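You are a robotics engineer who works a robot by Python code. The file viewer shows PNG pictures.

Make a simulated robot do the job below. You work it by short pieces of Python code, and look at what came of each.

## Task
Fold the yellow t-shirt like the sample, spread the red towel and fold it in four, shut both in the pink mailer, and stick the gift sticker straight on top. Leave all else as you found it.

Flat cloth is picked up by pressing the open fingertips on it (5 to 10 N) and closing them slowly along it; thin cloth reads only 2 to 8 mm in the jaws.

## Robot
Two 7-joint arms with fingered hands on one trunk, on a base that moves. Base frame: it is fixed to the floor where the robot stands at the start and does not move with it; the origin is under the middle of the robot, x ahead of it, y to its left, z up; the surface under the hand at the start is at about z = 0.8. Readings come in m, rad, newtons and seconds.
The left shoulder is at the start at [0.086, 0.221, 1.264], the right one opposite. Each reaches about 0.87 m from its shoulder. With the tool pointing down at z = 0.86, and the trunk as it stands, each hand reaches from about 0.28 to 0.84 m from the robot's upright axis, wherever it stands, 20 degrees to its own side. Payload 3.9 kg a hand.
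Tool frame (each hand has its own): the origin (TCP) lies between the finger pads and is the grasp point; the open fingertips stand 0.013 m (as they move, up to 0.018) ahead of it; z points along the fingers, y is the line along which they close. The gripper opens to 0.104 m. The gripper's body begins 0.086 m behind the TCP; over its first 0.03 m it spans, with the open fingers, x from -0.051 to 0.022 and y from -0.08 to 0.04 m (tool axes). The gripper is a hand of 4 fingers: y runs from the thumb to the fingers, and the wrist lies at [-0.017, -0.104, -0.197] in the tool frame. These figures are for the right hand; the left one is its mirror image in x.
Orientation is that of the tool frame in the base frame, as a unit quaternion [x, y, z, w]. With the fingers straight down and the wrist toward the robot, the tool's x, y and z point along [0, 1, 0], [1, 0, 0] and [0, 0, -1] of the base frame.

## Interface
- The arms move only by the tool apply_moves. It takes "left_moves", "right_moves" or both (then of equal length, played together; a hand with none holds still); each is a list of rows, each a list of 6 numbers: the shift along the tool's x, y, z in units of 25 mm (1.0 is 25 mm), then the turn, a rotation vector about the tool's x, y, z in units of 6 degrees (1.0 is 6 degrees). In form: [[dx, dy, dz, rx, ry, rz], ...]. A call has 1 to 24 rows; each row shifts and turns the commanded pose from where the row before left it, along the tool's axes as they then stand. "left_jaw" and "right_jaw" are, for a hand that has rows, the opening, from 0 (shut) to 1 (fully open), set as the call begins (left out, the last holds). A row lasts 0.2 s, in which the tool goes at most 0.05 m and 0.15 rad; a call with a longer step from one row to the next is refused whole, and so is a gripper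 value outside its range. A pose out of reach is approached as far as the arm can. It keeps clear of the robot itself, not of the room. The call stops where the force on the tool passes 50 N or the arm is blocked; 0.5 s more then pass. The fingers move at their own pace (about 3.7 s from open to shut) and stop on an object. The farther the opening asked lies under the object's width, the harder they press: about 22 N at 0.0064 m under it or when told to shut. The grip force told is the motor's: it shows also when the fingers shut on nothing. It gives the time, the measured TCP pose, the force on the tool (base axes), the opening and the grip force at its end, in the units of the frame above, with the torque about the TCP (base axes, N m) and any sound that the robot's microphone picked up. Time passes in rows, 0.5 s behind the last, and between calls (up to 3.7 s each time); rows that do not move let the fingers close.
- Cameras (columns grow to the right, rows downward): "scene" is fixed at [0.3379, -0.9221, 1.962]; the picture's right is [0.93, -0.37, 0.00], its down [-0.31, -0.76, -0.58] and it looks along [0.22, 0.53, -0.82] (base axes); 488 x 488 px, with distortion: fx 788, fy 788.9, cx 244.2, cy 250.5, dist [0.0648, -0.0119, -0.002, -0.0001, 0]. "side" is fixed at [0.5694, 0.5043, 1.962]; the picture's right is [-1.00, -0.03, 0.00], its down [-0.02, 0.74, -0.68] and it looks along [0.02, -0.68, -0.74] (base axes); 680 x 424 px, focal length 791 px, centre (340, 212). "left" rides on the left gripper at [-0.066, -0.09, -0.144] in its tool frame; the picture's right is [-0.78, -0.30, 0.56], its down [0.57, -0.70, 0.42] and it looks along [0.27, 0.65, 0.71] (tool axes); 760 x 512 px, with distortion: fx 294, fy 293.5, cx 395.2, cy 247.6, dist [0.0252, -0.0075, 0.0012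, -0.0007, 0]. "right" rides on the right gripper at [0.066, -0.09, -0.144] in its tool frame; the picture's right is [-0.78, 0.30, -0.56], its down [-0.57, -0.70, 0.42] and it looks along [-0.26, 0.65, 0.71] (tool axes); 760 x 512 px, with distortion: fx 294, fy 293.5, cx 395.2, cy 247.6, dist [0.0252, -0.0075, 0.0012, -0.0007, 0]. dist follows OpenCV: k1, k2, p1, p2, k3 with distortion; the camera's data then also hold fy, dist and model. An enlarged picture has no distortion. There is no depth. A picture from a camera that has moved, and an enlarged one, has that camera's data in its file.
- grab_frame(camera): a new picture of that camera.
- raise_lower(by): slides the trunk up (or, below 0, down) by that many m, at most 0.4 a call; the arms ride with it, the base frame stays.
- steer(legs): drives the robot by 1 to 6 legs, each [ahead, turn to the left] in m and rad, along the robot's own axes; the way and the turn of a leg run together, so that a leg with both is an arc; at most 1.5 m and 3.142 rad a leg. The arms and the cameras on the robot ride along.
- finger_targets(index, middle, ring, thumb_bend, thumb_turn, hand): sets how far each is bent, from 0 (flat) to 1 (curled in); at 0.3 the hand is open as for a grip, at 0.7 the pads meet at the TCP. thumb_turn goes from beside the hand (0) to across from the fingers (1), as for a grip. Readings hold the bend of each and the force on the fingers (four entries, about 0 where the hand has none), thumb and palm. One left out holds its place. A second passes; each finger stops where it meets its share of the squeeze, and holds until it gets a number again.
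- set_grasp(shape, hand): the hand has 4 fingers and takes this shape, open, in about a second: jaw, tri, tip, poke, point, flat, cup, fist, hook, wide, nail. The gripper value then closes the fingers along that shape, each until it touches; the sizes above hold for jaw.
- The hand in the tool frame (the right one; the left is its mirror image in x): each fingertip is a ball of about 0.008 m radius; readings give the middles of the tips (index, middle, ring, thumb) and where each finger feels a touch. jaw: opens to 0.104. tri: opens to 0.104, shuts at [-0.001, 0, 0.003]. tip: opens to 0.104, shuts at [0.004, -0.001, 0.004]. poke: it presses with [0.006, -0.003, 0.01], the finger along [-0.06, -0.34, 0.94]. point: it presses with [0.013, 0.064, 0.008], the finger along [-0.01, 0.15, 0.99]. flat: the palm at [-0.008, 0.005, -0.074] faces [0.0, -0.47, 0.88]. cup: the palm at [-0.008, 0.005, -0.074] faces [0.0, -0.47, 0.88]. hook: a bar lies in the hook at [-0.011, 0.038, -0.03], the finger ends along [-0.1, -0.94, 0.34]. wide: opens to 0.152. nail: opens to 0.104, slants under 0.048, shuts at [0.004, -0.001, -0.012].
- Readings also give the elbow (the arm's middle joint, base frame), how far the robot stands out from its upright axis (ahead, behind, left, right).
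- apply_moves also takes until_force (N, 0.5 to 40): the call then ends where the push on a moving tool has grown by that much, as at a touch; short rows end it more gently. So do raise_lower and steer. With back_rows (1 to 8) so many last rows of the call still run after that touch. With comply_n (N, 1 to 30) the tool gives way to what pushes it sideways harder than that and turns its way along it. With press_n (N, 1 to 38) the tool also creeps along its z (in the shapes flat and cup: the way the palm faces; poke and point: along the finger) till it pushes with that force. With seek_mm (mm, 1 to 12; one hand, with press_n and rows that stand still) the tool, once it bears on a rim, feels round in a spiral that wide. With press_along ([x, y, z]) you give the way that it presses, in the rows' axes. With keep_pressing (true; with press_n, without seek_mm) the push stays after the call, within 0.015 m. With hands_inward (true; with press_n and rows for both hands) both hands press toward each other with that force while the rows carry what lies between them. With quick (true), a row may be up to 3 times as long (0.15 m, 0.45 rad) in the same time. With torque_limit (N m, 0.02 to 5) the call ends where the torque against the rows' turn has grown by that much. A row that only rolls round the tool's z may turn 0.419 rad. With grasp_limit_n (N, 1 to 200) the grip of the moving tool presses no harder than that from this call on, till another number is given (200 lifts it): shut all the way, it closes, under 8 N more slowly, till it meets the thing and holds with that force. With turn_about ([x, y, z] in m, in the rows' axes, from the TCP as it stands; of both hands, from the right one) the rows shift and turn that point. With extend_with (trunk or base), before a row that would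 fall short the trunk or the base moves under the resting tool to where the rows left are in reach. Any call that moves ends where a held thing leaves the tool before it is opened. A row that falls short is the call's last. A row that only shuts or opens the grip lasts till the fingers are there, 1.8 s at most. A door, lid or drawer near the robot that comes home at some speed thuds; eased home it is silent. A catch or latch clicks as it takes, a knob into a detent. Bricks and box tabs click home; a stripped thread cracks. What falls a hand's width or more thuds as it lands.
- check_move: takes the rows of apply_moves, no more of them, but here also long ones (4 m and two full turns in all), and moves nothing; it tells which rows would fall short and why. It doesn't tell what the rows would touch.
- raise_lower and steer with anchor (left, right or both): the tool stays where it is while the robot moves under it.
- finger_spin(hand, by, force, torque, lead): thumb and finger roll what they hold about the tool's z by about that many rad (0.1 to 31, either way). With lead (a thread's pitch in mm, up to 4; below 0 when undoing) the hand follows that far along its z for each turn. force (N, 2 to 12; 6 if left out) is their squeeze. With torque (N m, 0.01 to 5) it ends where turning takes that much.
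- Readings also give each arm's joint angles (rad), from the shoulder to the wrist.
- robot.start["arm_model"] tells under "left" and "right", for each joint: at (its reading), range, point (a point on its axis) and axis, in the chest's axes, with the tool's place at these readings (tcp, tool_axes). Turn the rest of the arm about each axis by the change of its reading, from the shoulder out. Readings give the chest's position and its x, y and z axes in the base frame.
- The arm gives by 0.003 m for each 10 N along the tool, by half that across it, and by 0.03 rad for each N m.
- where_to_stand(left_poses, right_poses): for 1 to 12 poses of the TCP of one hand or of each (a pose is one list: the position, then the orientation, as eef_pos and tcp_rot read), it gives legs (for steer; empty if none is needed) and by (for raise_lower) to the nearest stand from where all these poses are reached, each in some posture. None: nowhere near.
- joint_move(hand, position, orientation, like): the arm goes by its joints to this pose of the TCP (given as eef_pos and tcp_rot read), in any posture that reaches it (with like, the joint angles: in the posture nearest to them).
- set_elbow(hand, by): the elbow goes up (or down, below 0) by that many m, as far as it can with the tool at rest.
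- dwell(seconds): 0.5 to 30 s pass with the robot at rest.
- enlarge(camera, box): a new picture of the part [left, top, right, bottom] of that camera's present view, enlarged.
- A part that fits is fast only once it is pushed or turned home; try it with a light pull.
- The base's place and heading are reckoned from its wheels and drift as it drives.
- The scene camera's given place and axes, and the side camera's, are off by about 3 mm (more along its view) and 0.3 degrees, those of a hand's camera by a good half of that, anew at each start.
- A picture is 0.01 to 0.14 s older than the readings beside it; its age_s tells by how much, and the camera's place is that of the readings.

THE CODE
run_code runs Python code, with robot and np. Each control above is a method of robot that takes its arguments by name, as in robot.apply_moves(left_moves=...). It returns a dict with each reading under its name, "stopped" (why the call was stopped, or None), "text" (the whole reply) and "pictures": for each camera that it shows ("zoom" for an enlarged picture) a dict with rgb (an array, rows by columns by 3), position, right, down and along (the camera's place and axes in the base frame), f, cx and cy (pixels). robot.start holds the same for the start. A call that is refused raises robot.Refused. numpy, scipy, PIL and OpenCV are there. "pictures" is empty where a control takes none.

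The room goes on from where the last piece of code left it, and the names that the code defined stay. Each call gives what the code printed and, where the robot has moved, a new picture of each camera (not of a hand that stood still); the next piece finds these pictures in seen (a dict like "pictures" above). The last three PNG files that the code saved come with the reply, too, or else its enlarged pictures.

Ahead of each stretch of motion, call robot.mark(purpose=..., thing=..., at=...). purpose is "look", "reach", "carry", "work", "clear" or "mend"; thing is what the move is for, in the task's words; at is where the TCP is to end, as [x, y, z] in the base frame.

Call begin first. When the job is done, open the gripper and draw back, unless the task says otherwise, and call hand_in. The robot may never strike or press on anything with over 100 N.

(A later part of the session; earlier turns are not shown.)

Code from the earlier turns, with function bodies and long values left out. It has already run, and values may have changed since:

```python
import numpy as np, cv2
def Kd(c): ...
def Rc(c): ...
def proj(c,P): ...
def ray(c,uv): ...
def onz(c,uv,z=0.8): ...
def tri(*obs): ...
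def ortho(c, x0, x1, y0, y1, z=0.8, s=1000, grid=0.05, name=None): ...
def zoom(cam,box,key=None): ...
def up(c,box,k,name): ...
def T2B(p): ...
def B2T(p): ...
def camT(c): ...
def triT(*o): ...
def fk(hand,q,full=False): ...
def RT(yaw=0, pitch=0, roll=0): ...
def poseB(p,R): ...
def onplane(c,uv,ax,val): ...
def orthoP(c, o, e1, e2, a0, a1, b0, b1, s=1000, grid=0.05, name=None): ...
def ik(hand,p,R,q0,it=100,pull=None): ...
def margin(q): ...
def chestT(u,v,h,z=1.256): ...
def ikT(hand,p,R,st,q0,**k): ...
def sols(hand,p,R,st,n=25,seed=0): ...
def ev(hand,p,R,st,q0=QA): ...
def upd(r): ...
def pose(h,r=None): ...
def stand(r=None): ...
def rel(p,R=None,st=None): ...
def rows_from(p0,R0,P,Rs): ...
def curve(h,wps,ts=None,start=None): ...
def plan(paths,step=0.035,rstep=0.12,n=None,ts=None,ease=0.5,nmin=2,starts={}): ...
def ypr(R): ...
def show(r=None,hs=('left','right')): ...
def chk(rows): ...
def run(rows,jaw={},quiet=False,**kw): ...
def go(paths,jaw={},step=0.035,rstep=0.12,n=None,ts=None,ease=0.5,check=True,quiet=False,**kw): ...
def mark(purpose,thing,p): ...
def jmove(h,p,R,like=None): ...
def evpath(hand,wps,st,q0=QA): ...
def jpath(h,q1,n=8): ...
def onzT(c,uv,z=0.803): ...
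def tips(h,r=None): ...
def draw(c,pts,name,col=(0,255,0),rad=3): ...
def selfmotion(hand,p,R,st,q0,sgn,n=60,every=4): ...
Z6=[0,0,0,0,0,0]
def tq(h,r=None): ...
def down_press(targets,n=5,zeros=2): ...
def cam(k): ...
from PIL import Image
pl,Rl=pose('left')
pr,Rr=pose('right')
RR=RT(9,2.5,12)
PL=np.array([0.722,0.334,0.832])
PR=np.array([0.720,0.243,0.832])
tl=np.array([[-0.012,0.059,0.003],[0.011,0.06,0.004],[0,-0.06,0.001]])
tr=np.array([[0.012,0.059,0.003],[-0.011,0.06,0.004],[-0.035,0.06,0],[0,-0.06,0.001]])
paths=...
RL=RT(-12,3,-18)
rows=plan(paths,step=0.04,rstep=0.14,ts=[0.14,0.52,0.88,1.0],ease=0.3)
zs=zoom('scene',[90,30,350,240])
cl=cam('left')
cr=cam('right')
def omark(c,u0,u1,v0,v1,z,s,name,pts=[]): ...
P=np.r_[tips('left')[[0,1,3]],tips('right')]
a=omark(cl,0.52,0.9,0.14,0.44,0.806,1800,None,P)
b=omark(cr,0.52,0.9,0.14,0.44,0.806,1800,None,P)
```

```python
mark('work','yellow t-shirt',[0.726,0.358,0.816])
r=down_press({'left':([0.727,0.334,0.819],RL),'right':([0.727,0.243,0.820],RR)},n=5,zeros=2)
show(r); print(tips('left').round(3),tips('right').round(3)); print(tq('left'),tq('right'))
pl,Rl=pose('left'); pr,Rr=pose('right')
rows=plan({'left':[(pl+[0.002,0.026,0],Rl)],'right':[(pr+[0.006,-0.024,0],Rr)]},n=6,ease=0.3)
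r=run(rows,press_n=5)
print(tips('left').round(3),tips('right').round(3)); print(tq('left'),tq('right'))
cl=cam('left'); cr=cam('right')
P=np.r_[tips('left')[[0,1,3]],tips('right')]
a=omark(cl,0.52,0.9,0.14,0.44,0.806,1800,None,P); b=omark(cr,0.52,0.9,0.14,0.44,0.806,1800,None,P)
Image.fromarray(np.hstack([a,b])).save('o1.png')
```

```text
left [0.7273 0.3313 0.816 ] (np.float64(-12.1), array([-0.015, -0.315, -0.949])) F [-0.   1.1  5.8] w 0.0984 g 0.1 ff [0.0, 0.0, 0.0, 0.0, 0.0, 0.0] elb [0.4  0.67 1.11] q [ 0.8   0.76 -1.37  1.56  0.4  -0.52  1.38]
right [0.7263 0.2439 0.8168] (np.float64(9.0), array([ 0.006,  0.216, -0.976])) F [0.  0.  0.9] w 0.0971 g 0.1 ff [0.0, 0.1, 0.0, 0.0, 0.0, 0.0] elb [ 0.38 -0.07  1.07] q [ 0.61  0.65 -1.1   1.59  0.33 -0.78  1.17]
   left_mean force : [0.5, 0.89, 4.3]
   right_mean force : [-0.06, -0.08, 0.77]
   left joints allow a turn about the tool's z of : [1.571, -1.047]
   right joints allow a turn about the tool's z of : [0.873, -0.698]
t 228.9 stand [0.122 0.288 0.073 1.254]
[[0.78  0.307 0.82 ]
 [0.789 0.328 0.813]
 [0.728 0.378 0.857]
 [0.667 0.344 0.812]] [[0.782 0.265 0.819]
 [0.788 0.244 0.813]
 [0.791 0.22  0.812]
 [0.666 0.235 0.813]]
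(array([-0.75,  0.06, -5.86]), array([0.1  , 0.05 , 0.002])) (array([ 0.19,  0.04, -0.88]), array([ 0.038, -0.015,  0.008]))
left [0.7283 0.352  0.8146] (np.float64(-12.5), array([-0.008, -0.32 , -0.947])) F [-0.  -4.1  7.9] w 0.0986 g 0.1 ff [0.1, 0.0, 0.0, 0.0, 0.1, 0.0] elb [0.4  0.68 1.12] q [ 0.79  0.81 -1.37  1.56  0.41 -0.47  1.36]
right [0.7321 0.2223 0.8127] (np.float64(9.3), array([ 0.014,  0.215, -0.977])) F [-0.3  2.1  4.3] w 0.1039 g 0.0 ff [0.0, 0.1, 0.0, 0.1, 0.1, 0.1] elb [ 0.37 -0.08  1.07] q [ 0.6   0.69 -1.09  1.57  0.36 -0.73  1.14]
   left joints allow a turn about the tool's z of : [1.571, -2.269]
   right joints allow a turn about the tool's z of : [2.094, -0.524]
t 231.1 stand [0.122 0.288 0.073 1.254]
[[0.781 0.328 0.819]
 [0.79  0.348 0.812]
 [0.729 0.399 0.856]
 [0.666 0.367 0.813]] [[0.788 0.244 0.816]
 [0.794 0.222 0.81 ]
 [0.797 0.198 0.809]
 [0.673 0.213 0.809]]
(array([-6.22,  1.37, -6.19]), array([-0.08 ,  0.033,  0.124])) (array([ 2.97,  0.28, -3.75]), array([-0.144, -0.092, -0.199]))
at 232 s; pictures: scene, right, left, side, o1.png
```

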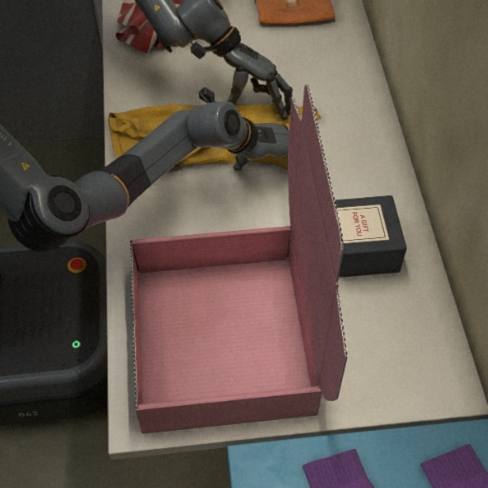

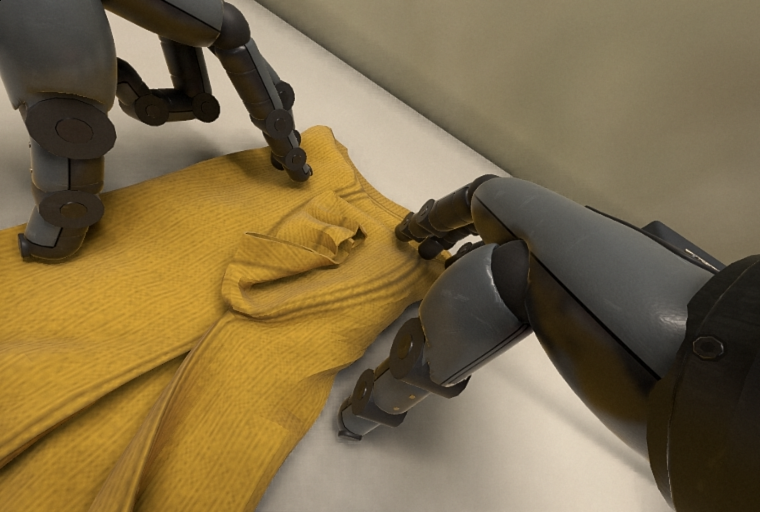

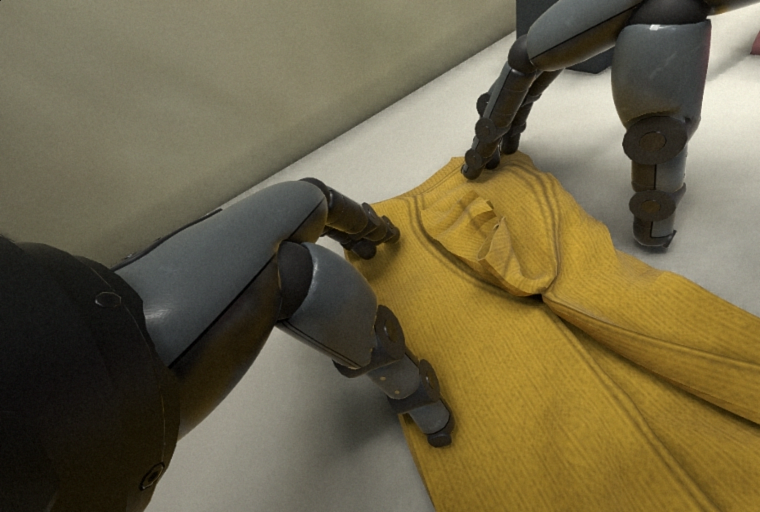

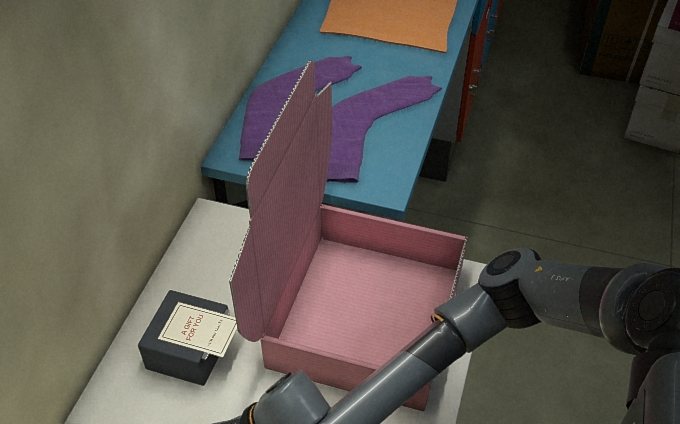

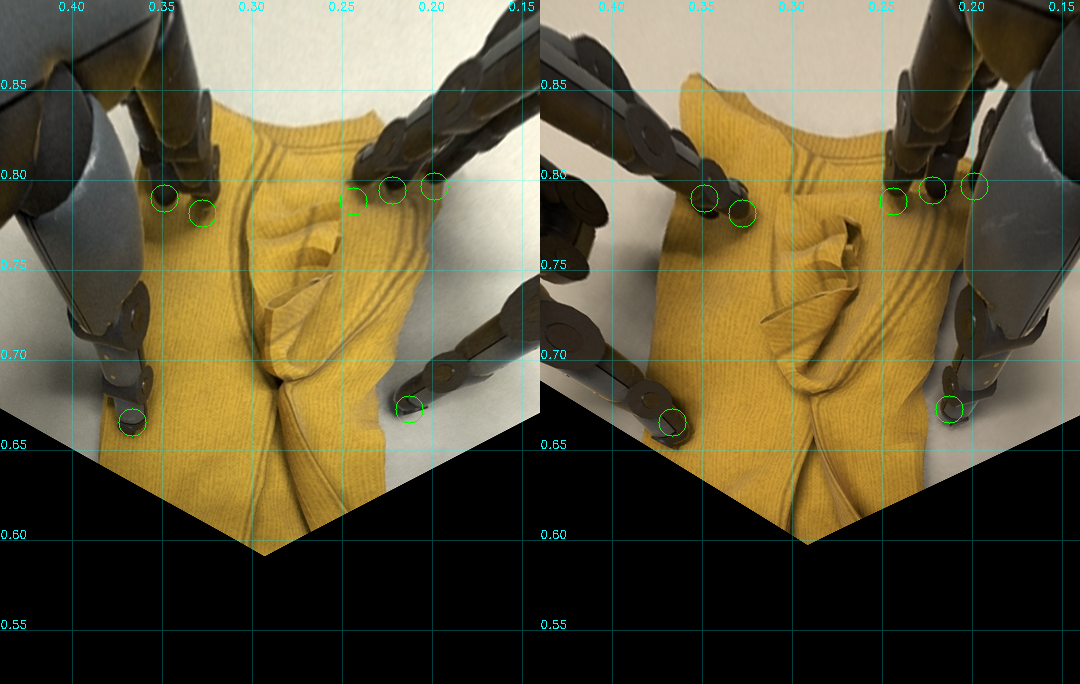

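```python
pl,Rl=pose('left'); pr,Rr=pose('right')
RL=RT(-12,3,-18); RR=RT(14,3,12)
PL=np.array([0.609,0.3645,0.83]); PR=np.array([0.608,0.2685,0.83])
paths={'left':[(pl+[0,0,0.022],Rl),((pl+PL)/2+[0,0,0.03],RL),(PL+[0,0,0.012],RL),(PL,RL)],
       'right':[(pr+[0,0,0.022],Rr),((pr+PR)/2+[0,-0.01,0.032],RR),(PR+[0,0,0.012],RR),(PR,RR)]}
mark('reach','yellow t-shirt',PL)
r=go(paths,step=0.035,ts=[0.2,0.55,0.88,1.0],ease=0.3,n=8)
cl=cam('left'); cr=cam('right')
P=np.r_[tips('left')[[0,1,3]],tips('right')]; print(P.round(3))
a=omark(cl,0.42,0.9,0.14,0.44,0.806,1800,None,P); b=omark(cr,0.42,0.9,0.14,0.44,0.806,1800,None,P)
Image.fromarray(np.hstack([a,b])).save('o1.png')
```

```text
left [0.6091 0.3674 0.8252] (np.float64(-11.6), array([-0.02 , -0.307, -0.952])) F [-0.   0.1  0.2] w 0.0996 g 0.0 ff [0.0, 0.0, 0.1, 0.1, 0.0, 0.0] elb [0.33 0.74 1.12] q [ 0.54  1.03 -1.31  1.99  0.11 -0.65  1.54]
right [0.6088 0.2686 0.8275] (np.float64(13.4), array([-0.006,  0.213, -0.977])) F [ 0.2 -0.4  0.7] w 0.1039 g 0.0 ff [0.0, 0.0, 0.0, 0.0, 0.1, 0.0] elb [ 0.32 -0.1   1.05] q [ 0.41  0.76 -1.14  1.96  0.11 -0.92  1.27]
   left joints allow a turn about the tool's z of : [5.934, -2.094]
   right joints allow a turn about the tool's z of : [1.222, -5.061]
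t 234.4 stand [0.122 0.288 0.073 1.254]
[[0.663 0.344 0.829]
 [0.67  0.364 0.82 ]
 [0.55  0.38  0.822]
 [0.663 0.294 0.83 ]
 [0.671 0.273 0.824]
 [0.675 0.249 0.823]
 [0.55  0.255 0.824]]
at 234 s; pictures: scene, right, left, side, o1.png
```

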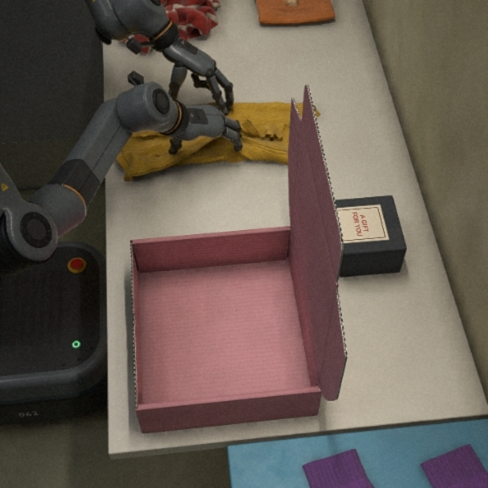

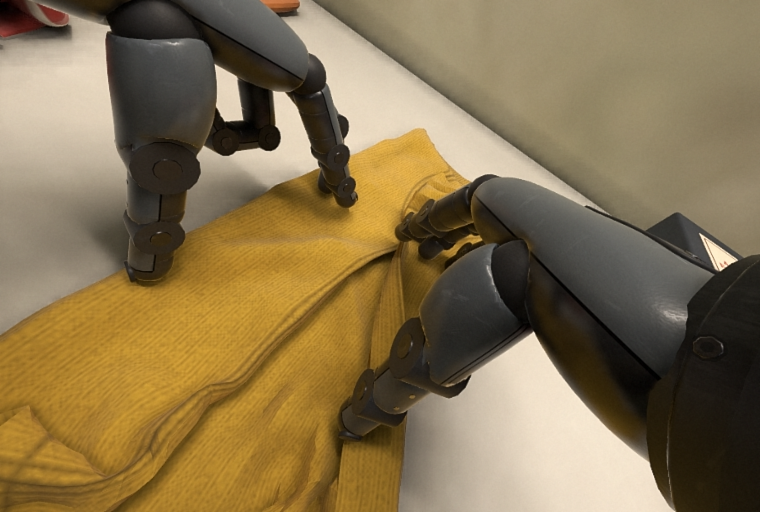

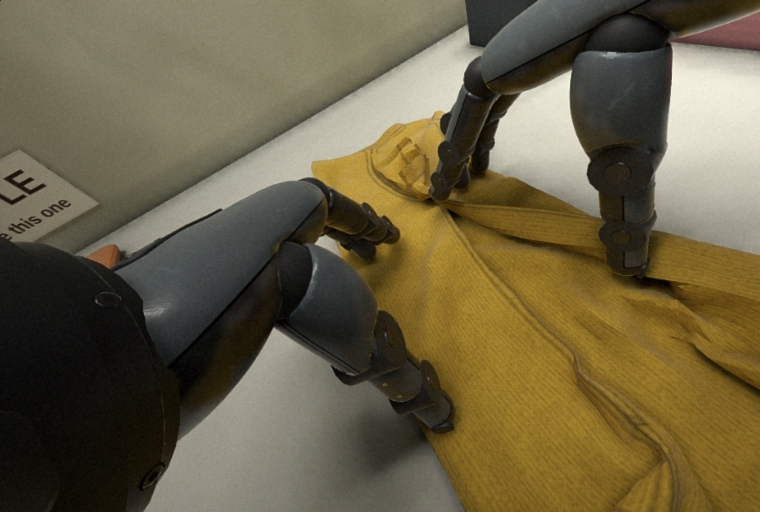

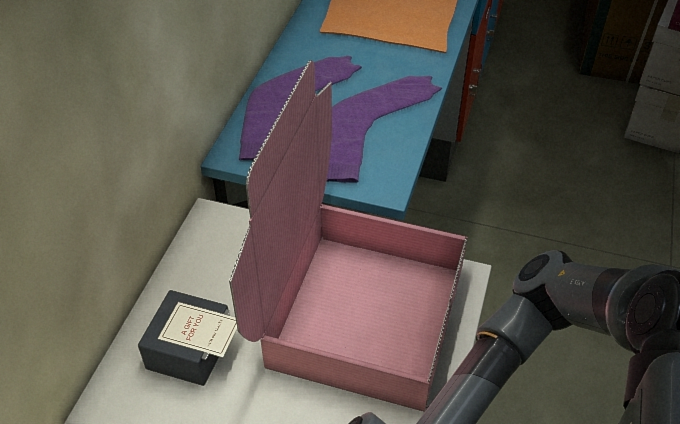

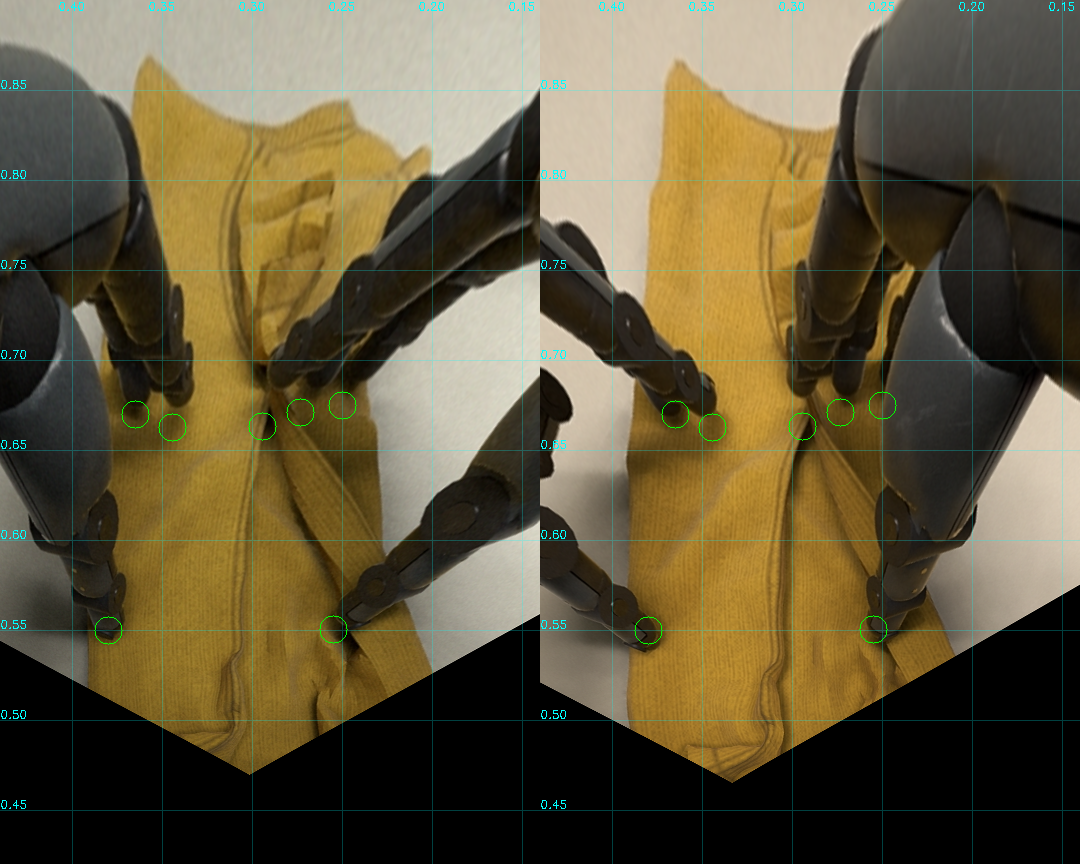

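```python
zs=zoom('scene',[90,30,350,240]); ortho(camT(zs),0.35,1.0,0.0,0.65,z=0.806,s=1300,name='o1.png')
z2=zoom('scene',[100,110,220,200]); Image.fromarray(z2['rgb']).save('z2.png')
Image.fromarray(cl['rgb']).resize((1520,1024),Image.LANCZOS).save('l.png')
```

```text
at 234 s; pictures: o1.png, z2.png, l.png
```

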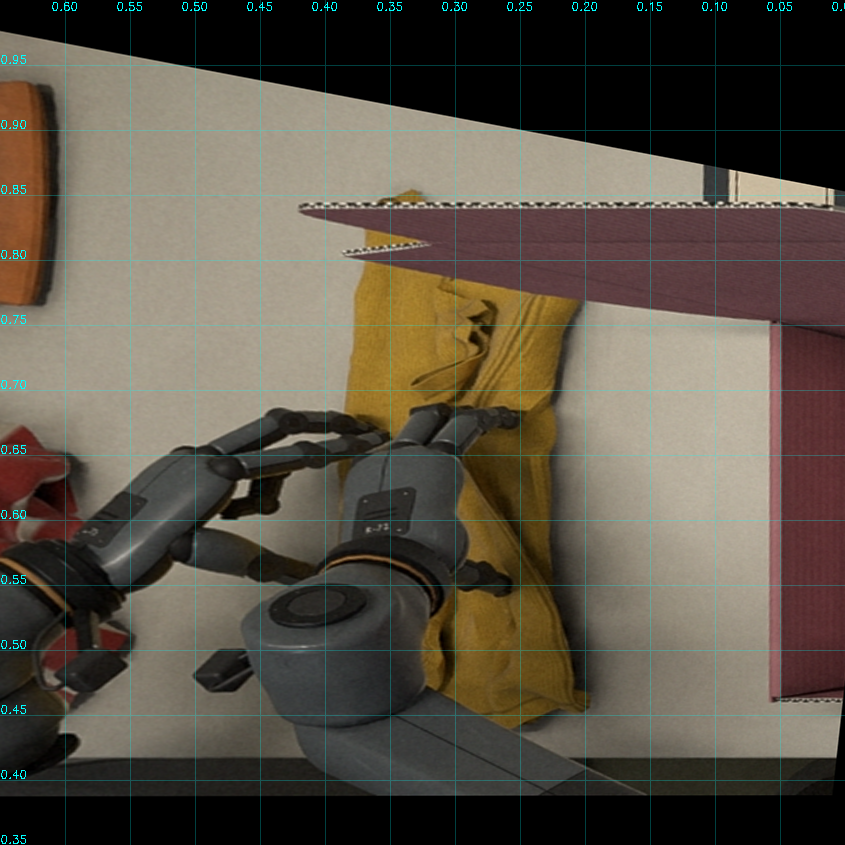

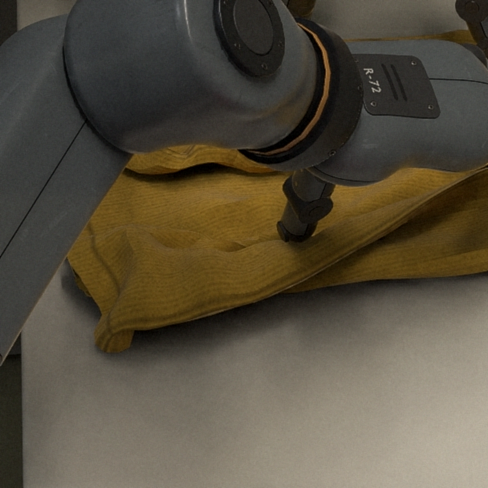

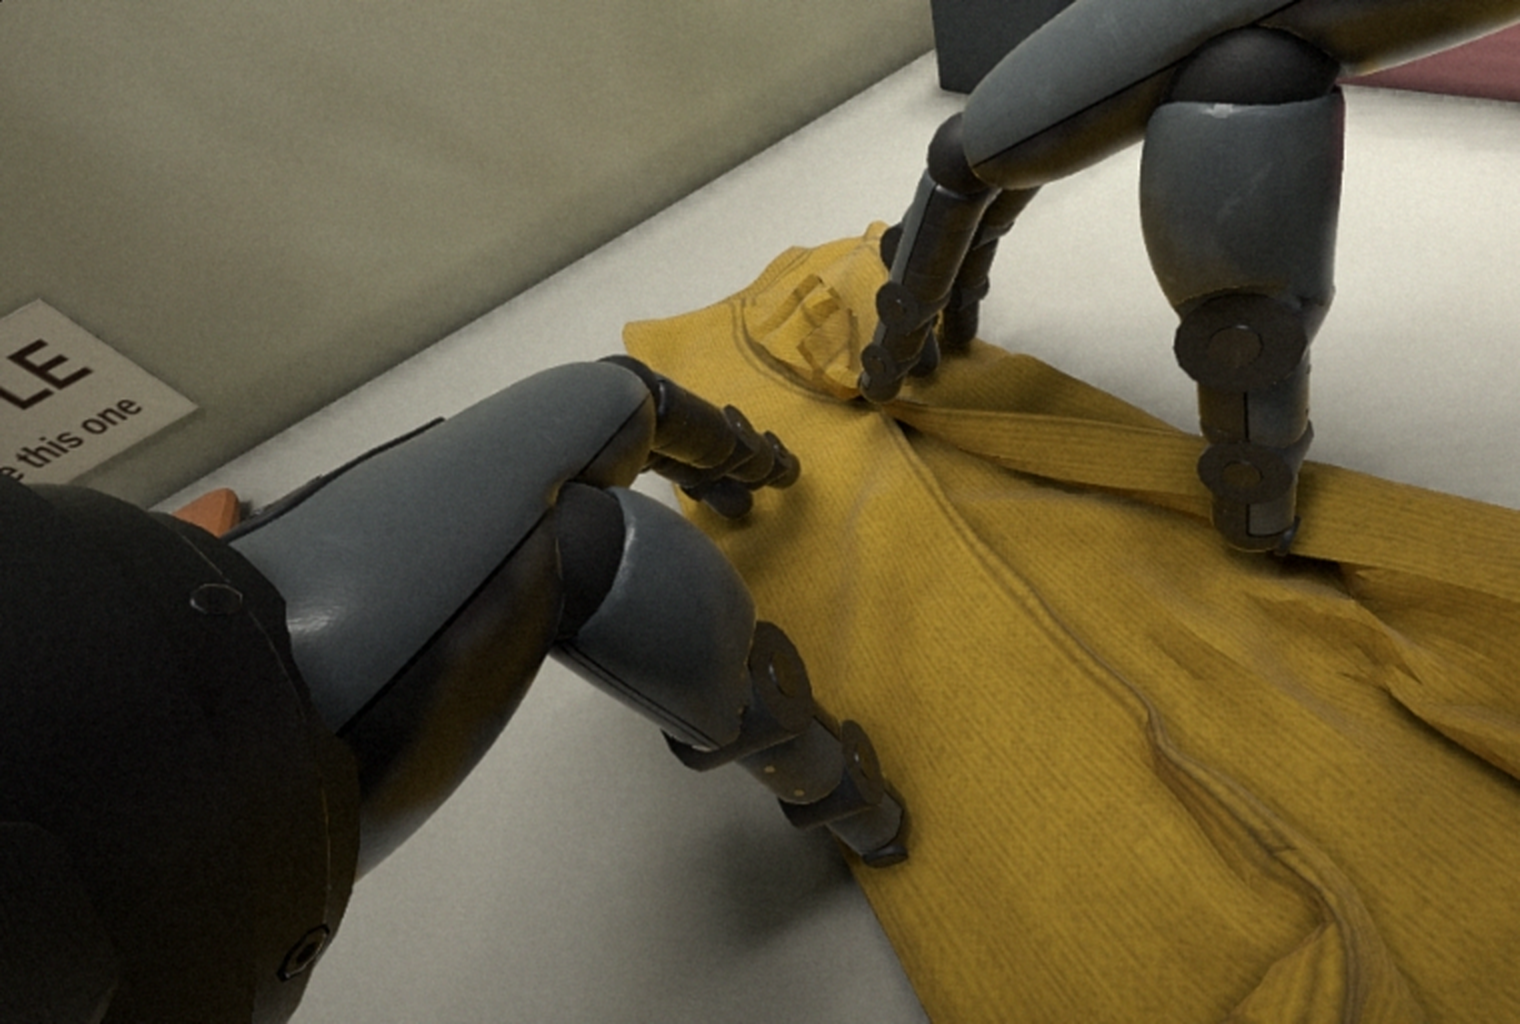

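```python
mark('work','yellow t-shirt',[0.608,0.24,0.814])
r=down_press({'left':([0.609,0.365,0.8175],RL),'right':([0.608,0.2675,0.8155],RR)},n=5,zeros=3)
print(pose('left')[0],pose('right')[0],tq('left'),tq('right'))
if -tq('right')[0][2]<3 or -tq('left')[0][2]<3:
    r=run({'left':[Z6]*2,'right':[Z6]*2},press_n=5,quiet=True); print(pose('left')[0],pose('right')[0],tq('left'),tq('right'))
pl,Rl=pose('left'); pr,Rr=pose('right')
rows=plan({'left':[(pl+[0.0,0.005,0],Rl)],'right':[(pr+[0.0,-0.03,0],Rr)]},n=6,ease=0.3)
r=run(rows,press_n=5)
print(tq('left'),tq('right'))
cl=cam('left'); cr=cam('right')
P=np.r_[tips('left')[[0,1,3]],tips('right')]; print(P.round(3))
a=omark(cl,0.42,0.9,0.14,0.44,0.806,1800,None,P); b=omark(cr,0.42,0.9,0.14,0.44,0.806,1800,None,P)
Image.fromarray(np.hstack([a,b])).save('o2.png')
zs=zoom('scene',[90,30,350,240]); ortho(camT(zs),0.35,1.0,0.0,0.65,z=0.806,s=1300,name='o1.png')
z2=zoom('scene',[100,110,220,200]); Image.fromarray(z2['rgb']).save('z2.png')
```

```text
[0.6089 0.3637 0.8161] [0.6074 0.2678 0.815 ] (array([-1.03,  0.74, -4.36]), array([0.087, 0.024, 0.005])) (array([ 0.5 ,  0.39, -4.79]), array([-0.015, -0.111,  0.011]))
left [0.6088 0.3667 0.8154] (np.float64(-11.9), array([-0.007, -0.317, -0.948])) F [-0.  -2.5  4.1] w 0.0992 g 0.0 ff [0.0, 0.0, 0.0, 0.0, 0.0, 0.1] elb [0.32 0.73 1.11] q [ 0.51  1.   -1.3   1.95  0.06 -0.61  1.54]
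right [0.6063 0.2409 0.8131] (np.float64(14.4), array([-0.003,  0.219, -0.976])) F [-0.2  3.7  7.5] w 0.0963 g 0.1 ff [0.0, 0.1, 0.0, 0.1, 0.0, 0.0] elb [ 0.31 -0.12  1.06] q [ 0.36  0.83 -1.12  1.95  0.11 -0.82  1.24]
   left joints allow a turn about the tool's z of : [5.934, -2.269]
   right joints allow a turn about the tool's z of : [1.745, -6.109]
t 237.3 stand [0.122 0.288 0.073 1.254]
(array([-3.6 ,  0.74, -3.09]), array([-0.056, -0.001,  0.145])) (array([ 5.12,  1.12, -6.51]), array([ 0.144, -0.004,  0.042]))
[[0.662 0.343 0.82 ]
 [0.669 0.363 0.812]
 [0.546 0.381 0.812]
 [0.66  0.267 0.816]
 [0.668 0.246 0.81 ]
 [0.672 0.223 0.808]
 [0.549 0.228 0.81 ]]
at 241 s; pictures: scene, right, left, side, o2.png, o1.png, z2.png
```

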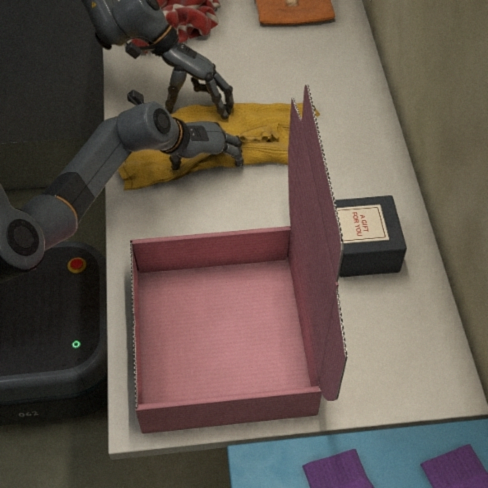

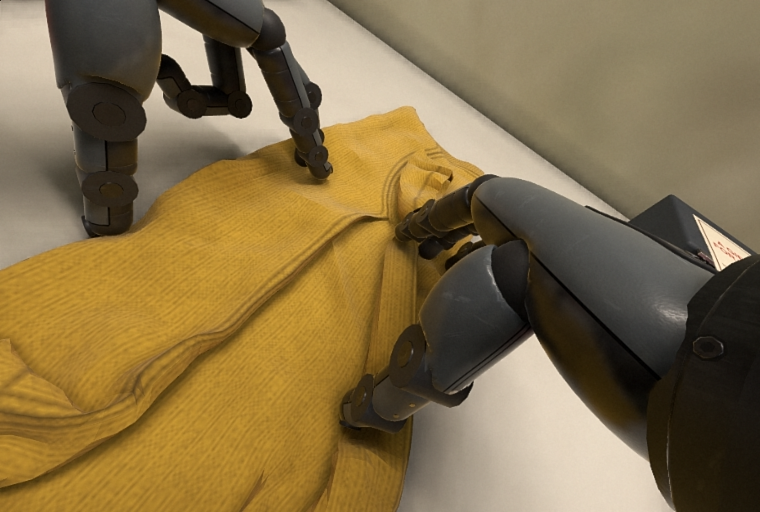

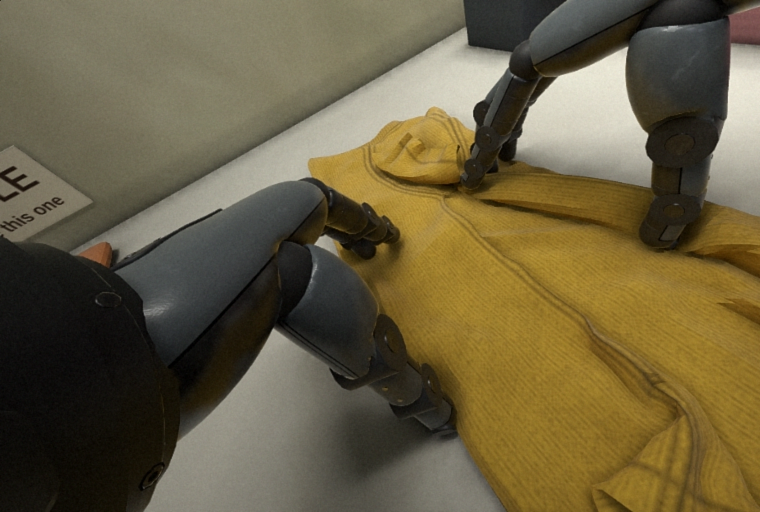

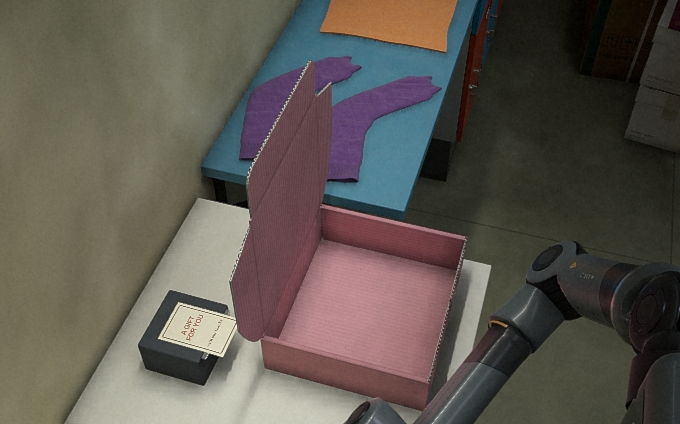

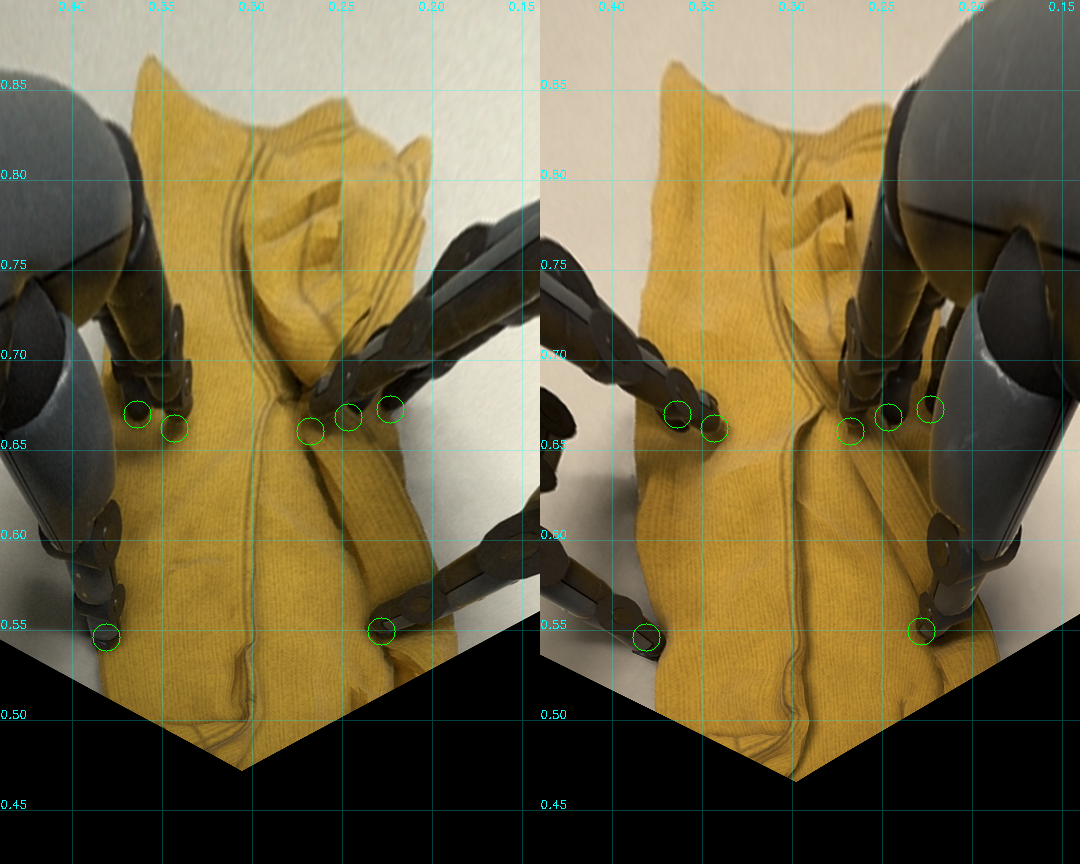

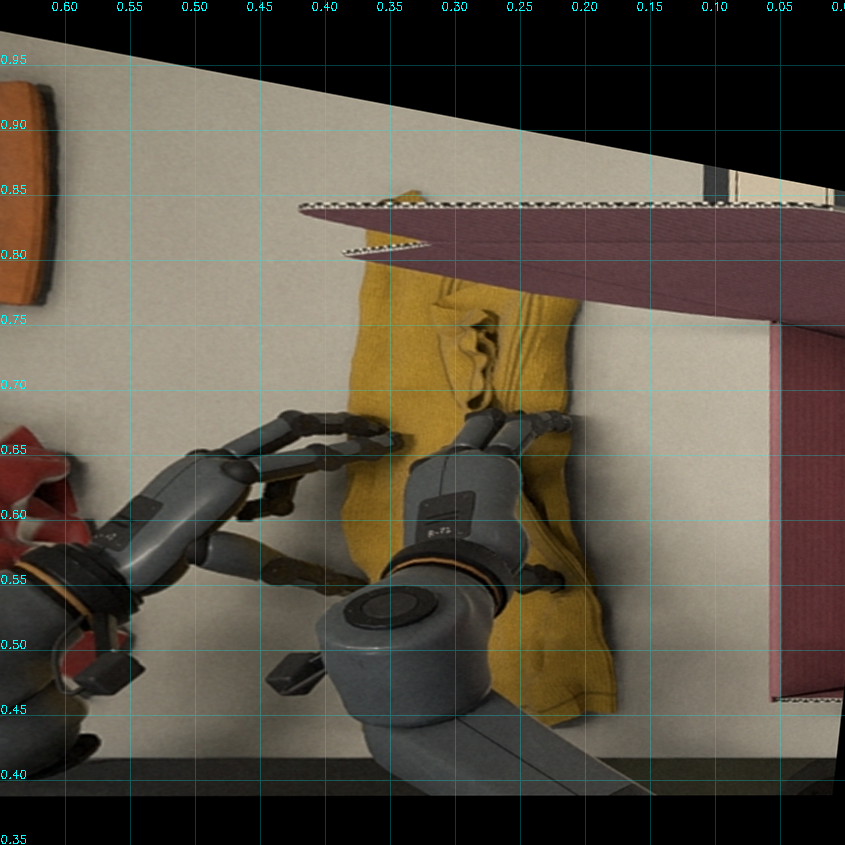

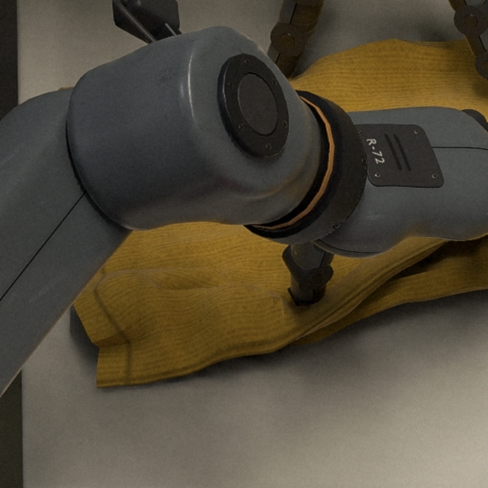

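```python
pl,Rl=pose('left'); pr,Rr=pose('right')
RL=RT(-20,1,-8); RR=RT(8,1,0)
PL=np.array([0.478,0.375,0.85]); PR=np.array([0.49,0.183,0.845])
paths={'left':[(pl+[0,0,0.022],Rl),((pl+PL)/2+[0,0.004,0.022],RL),(PL,RL)],
       'right':[(pr+[0,0,0.026],Rr),((pr+PR)/2+[0,0,0.028],RR),(PR,RR)]}
rows=plan(paths,ts=[0.25,0.62,1.0],ease=0.3,n=8); t=chk(rows); print(t)
if 'would fall short' not in t:
    mark('reach','yellow t-shirt',PR)
    r=run(rows,jaw={'left':0.72,'right':0.68})
    cl=cam('left'); cr=cam('right')
    P=np.r_[tips('left')[[0,1,3]],tips('right')]; print(P.round(3))
    a=omark(cl,0.40,0.9,0.12,0.44,0.806,1800,None,P); b=omark(cr,0.40,0.9,0.12,0.44,0.806,1800,None,P)
    Image.fromarray(np.hstack([a,b])).save('o2.png')
    zs=zoom('scene',[90,30,350,240]); ortho(camT(zs),0.35,1.0,0.0,0.65,z=0.806,s=1300,name='o1.png')
    Image.fromarray(cl['rgb']).resize((1520,1024),Image.LANCZOS).save('l.png')
```

```text
every row is in reach
STOPPED: stopped in row 4 (left hand): the held thing left the tool; the commanded pose is now the measured one
left [0.5823 0.372  0.8467] (np.float64(-15.6), array([-0.03 , -0.226, -0.974])) F [ 0.3 -0.   0.2] w 0.0764 g 1.1 ff [0.0, 0.1, 0.0, 0.1, 0.0, 0.1] elb [0.33 0.75 1.14] q [ 0.57  1.1  -1.34  2.13  0.14 -0.74  1.46]
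right [0.5834 0.2273 0.8479] (np.float64(11.0), array([ 0.015,  0.112, -0.994])) F [0.1 0.  0.2] w 0.0707 g 0.1 ff [0.0, 0.0, 0.0, 0.0, 0.1, 0.0] elb [ 0.3  -0.13  1.07] q [ 0.36  0.87 -1.12  2.12  0.06 -1.07  1.27]
   left joints allow a turn about the tool's z of : [5.934, -1.92]
   right joints allow a turn about the tool's z of : [1.222, -1.047]
   stopped in row 4 (left hand) : the held thing left the tool; the commanded pose is now the measured one
t 245.0 stand [0.122 0.288 0.073 1.254]
[[0.622 0.35  0.847]
 [0.628 0.37  0.843]
 [0.541 0.383 0.842]
 [0.624 0.247 0.846]
 [0.628 0.225 0.844]
 [0.632 0.203 0.846]
 [0.542 0.219 0.843]]
at 245 s; pictures: scene, right, left, side, o2.png, o1.png, l.png
```

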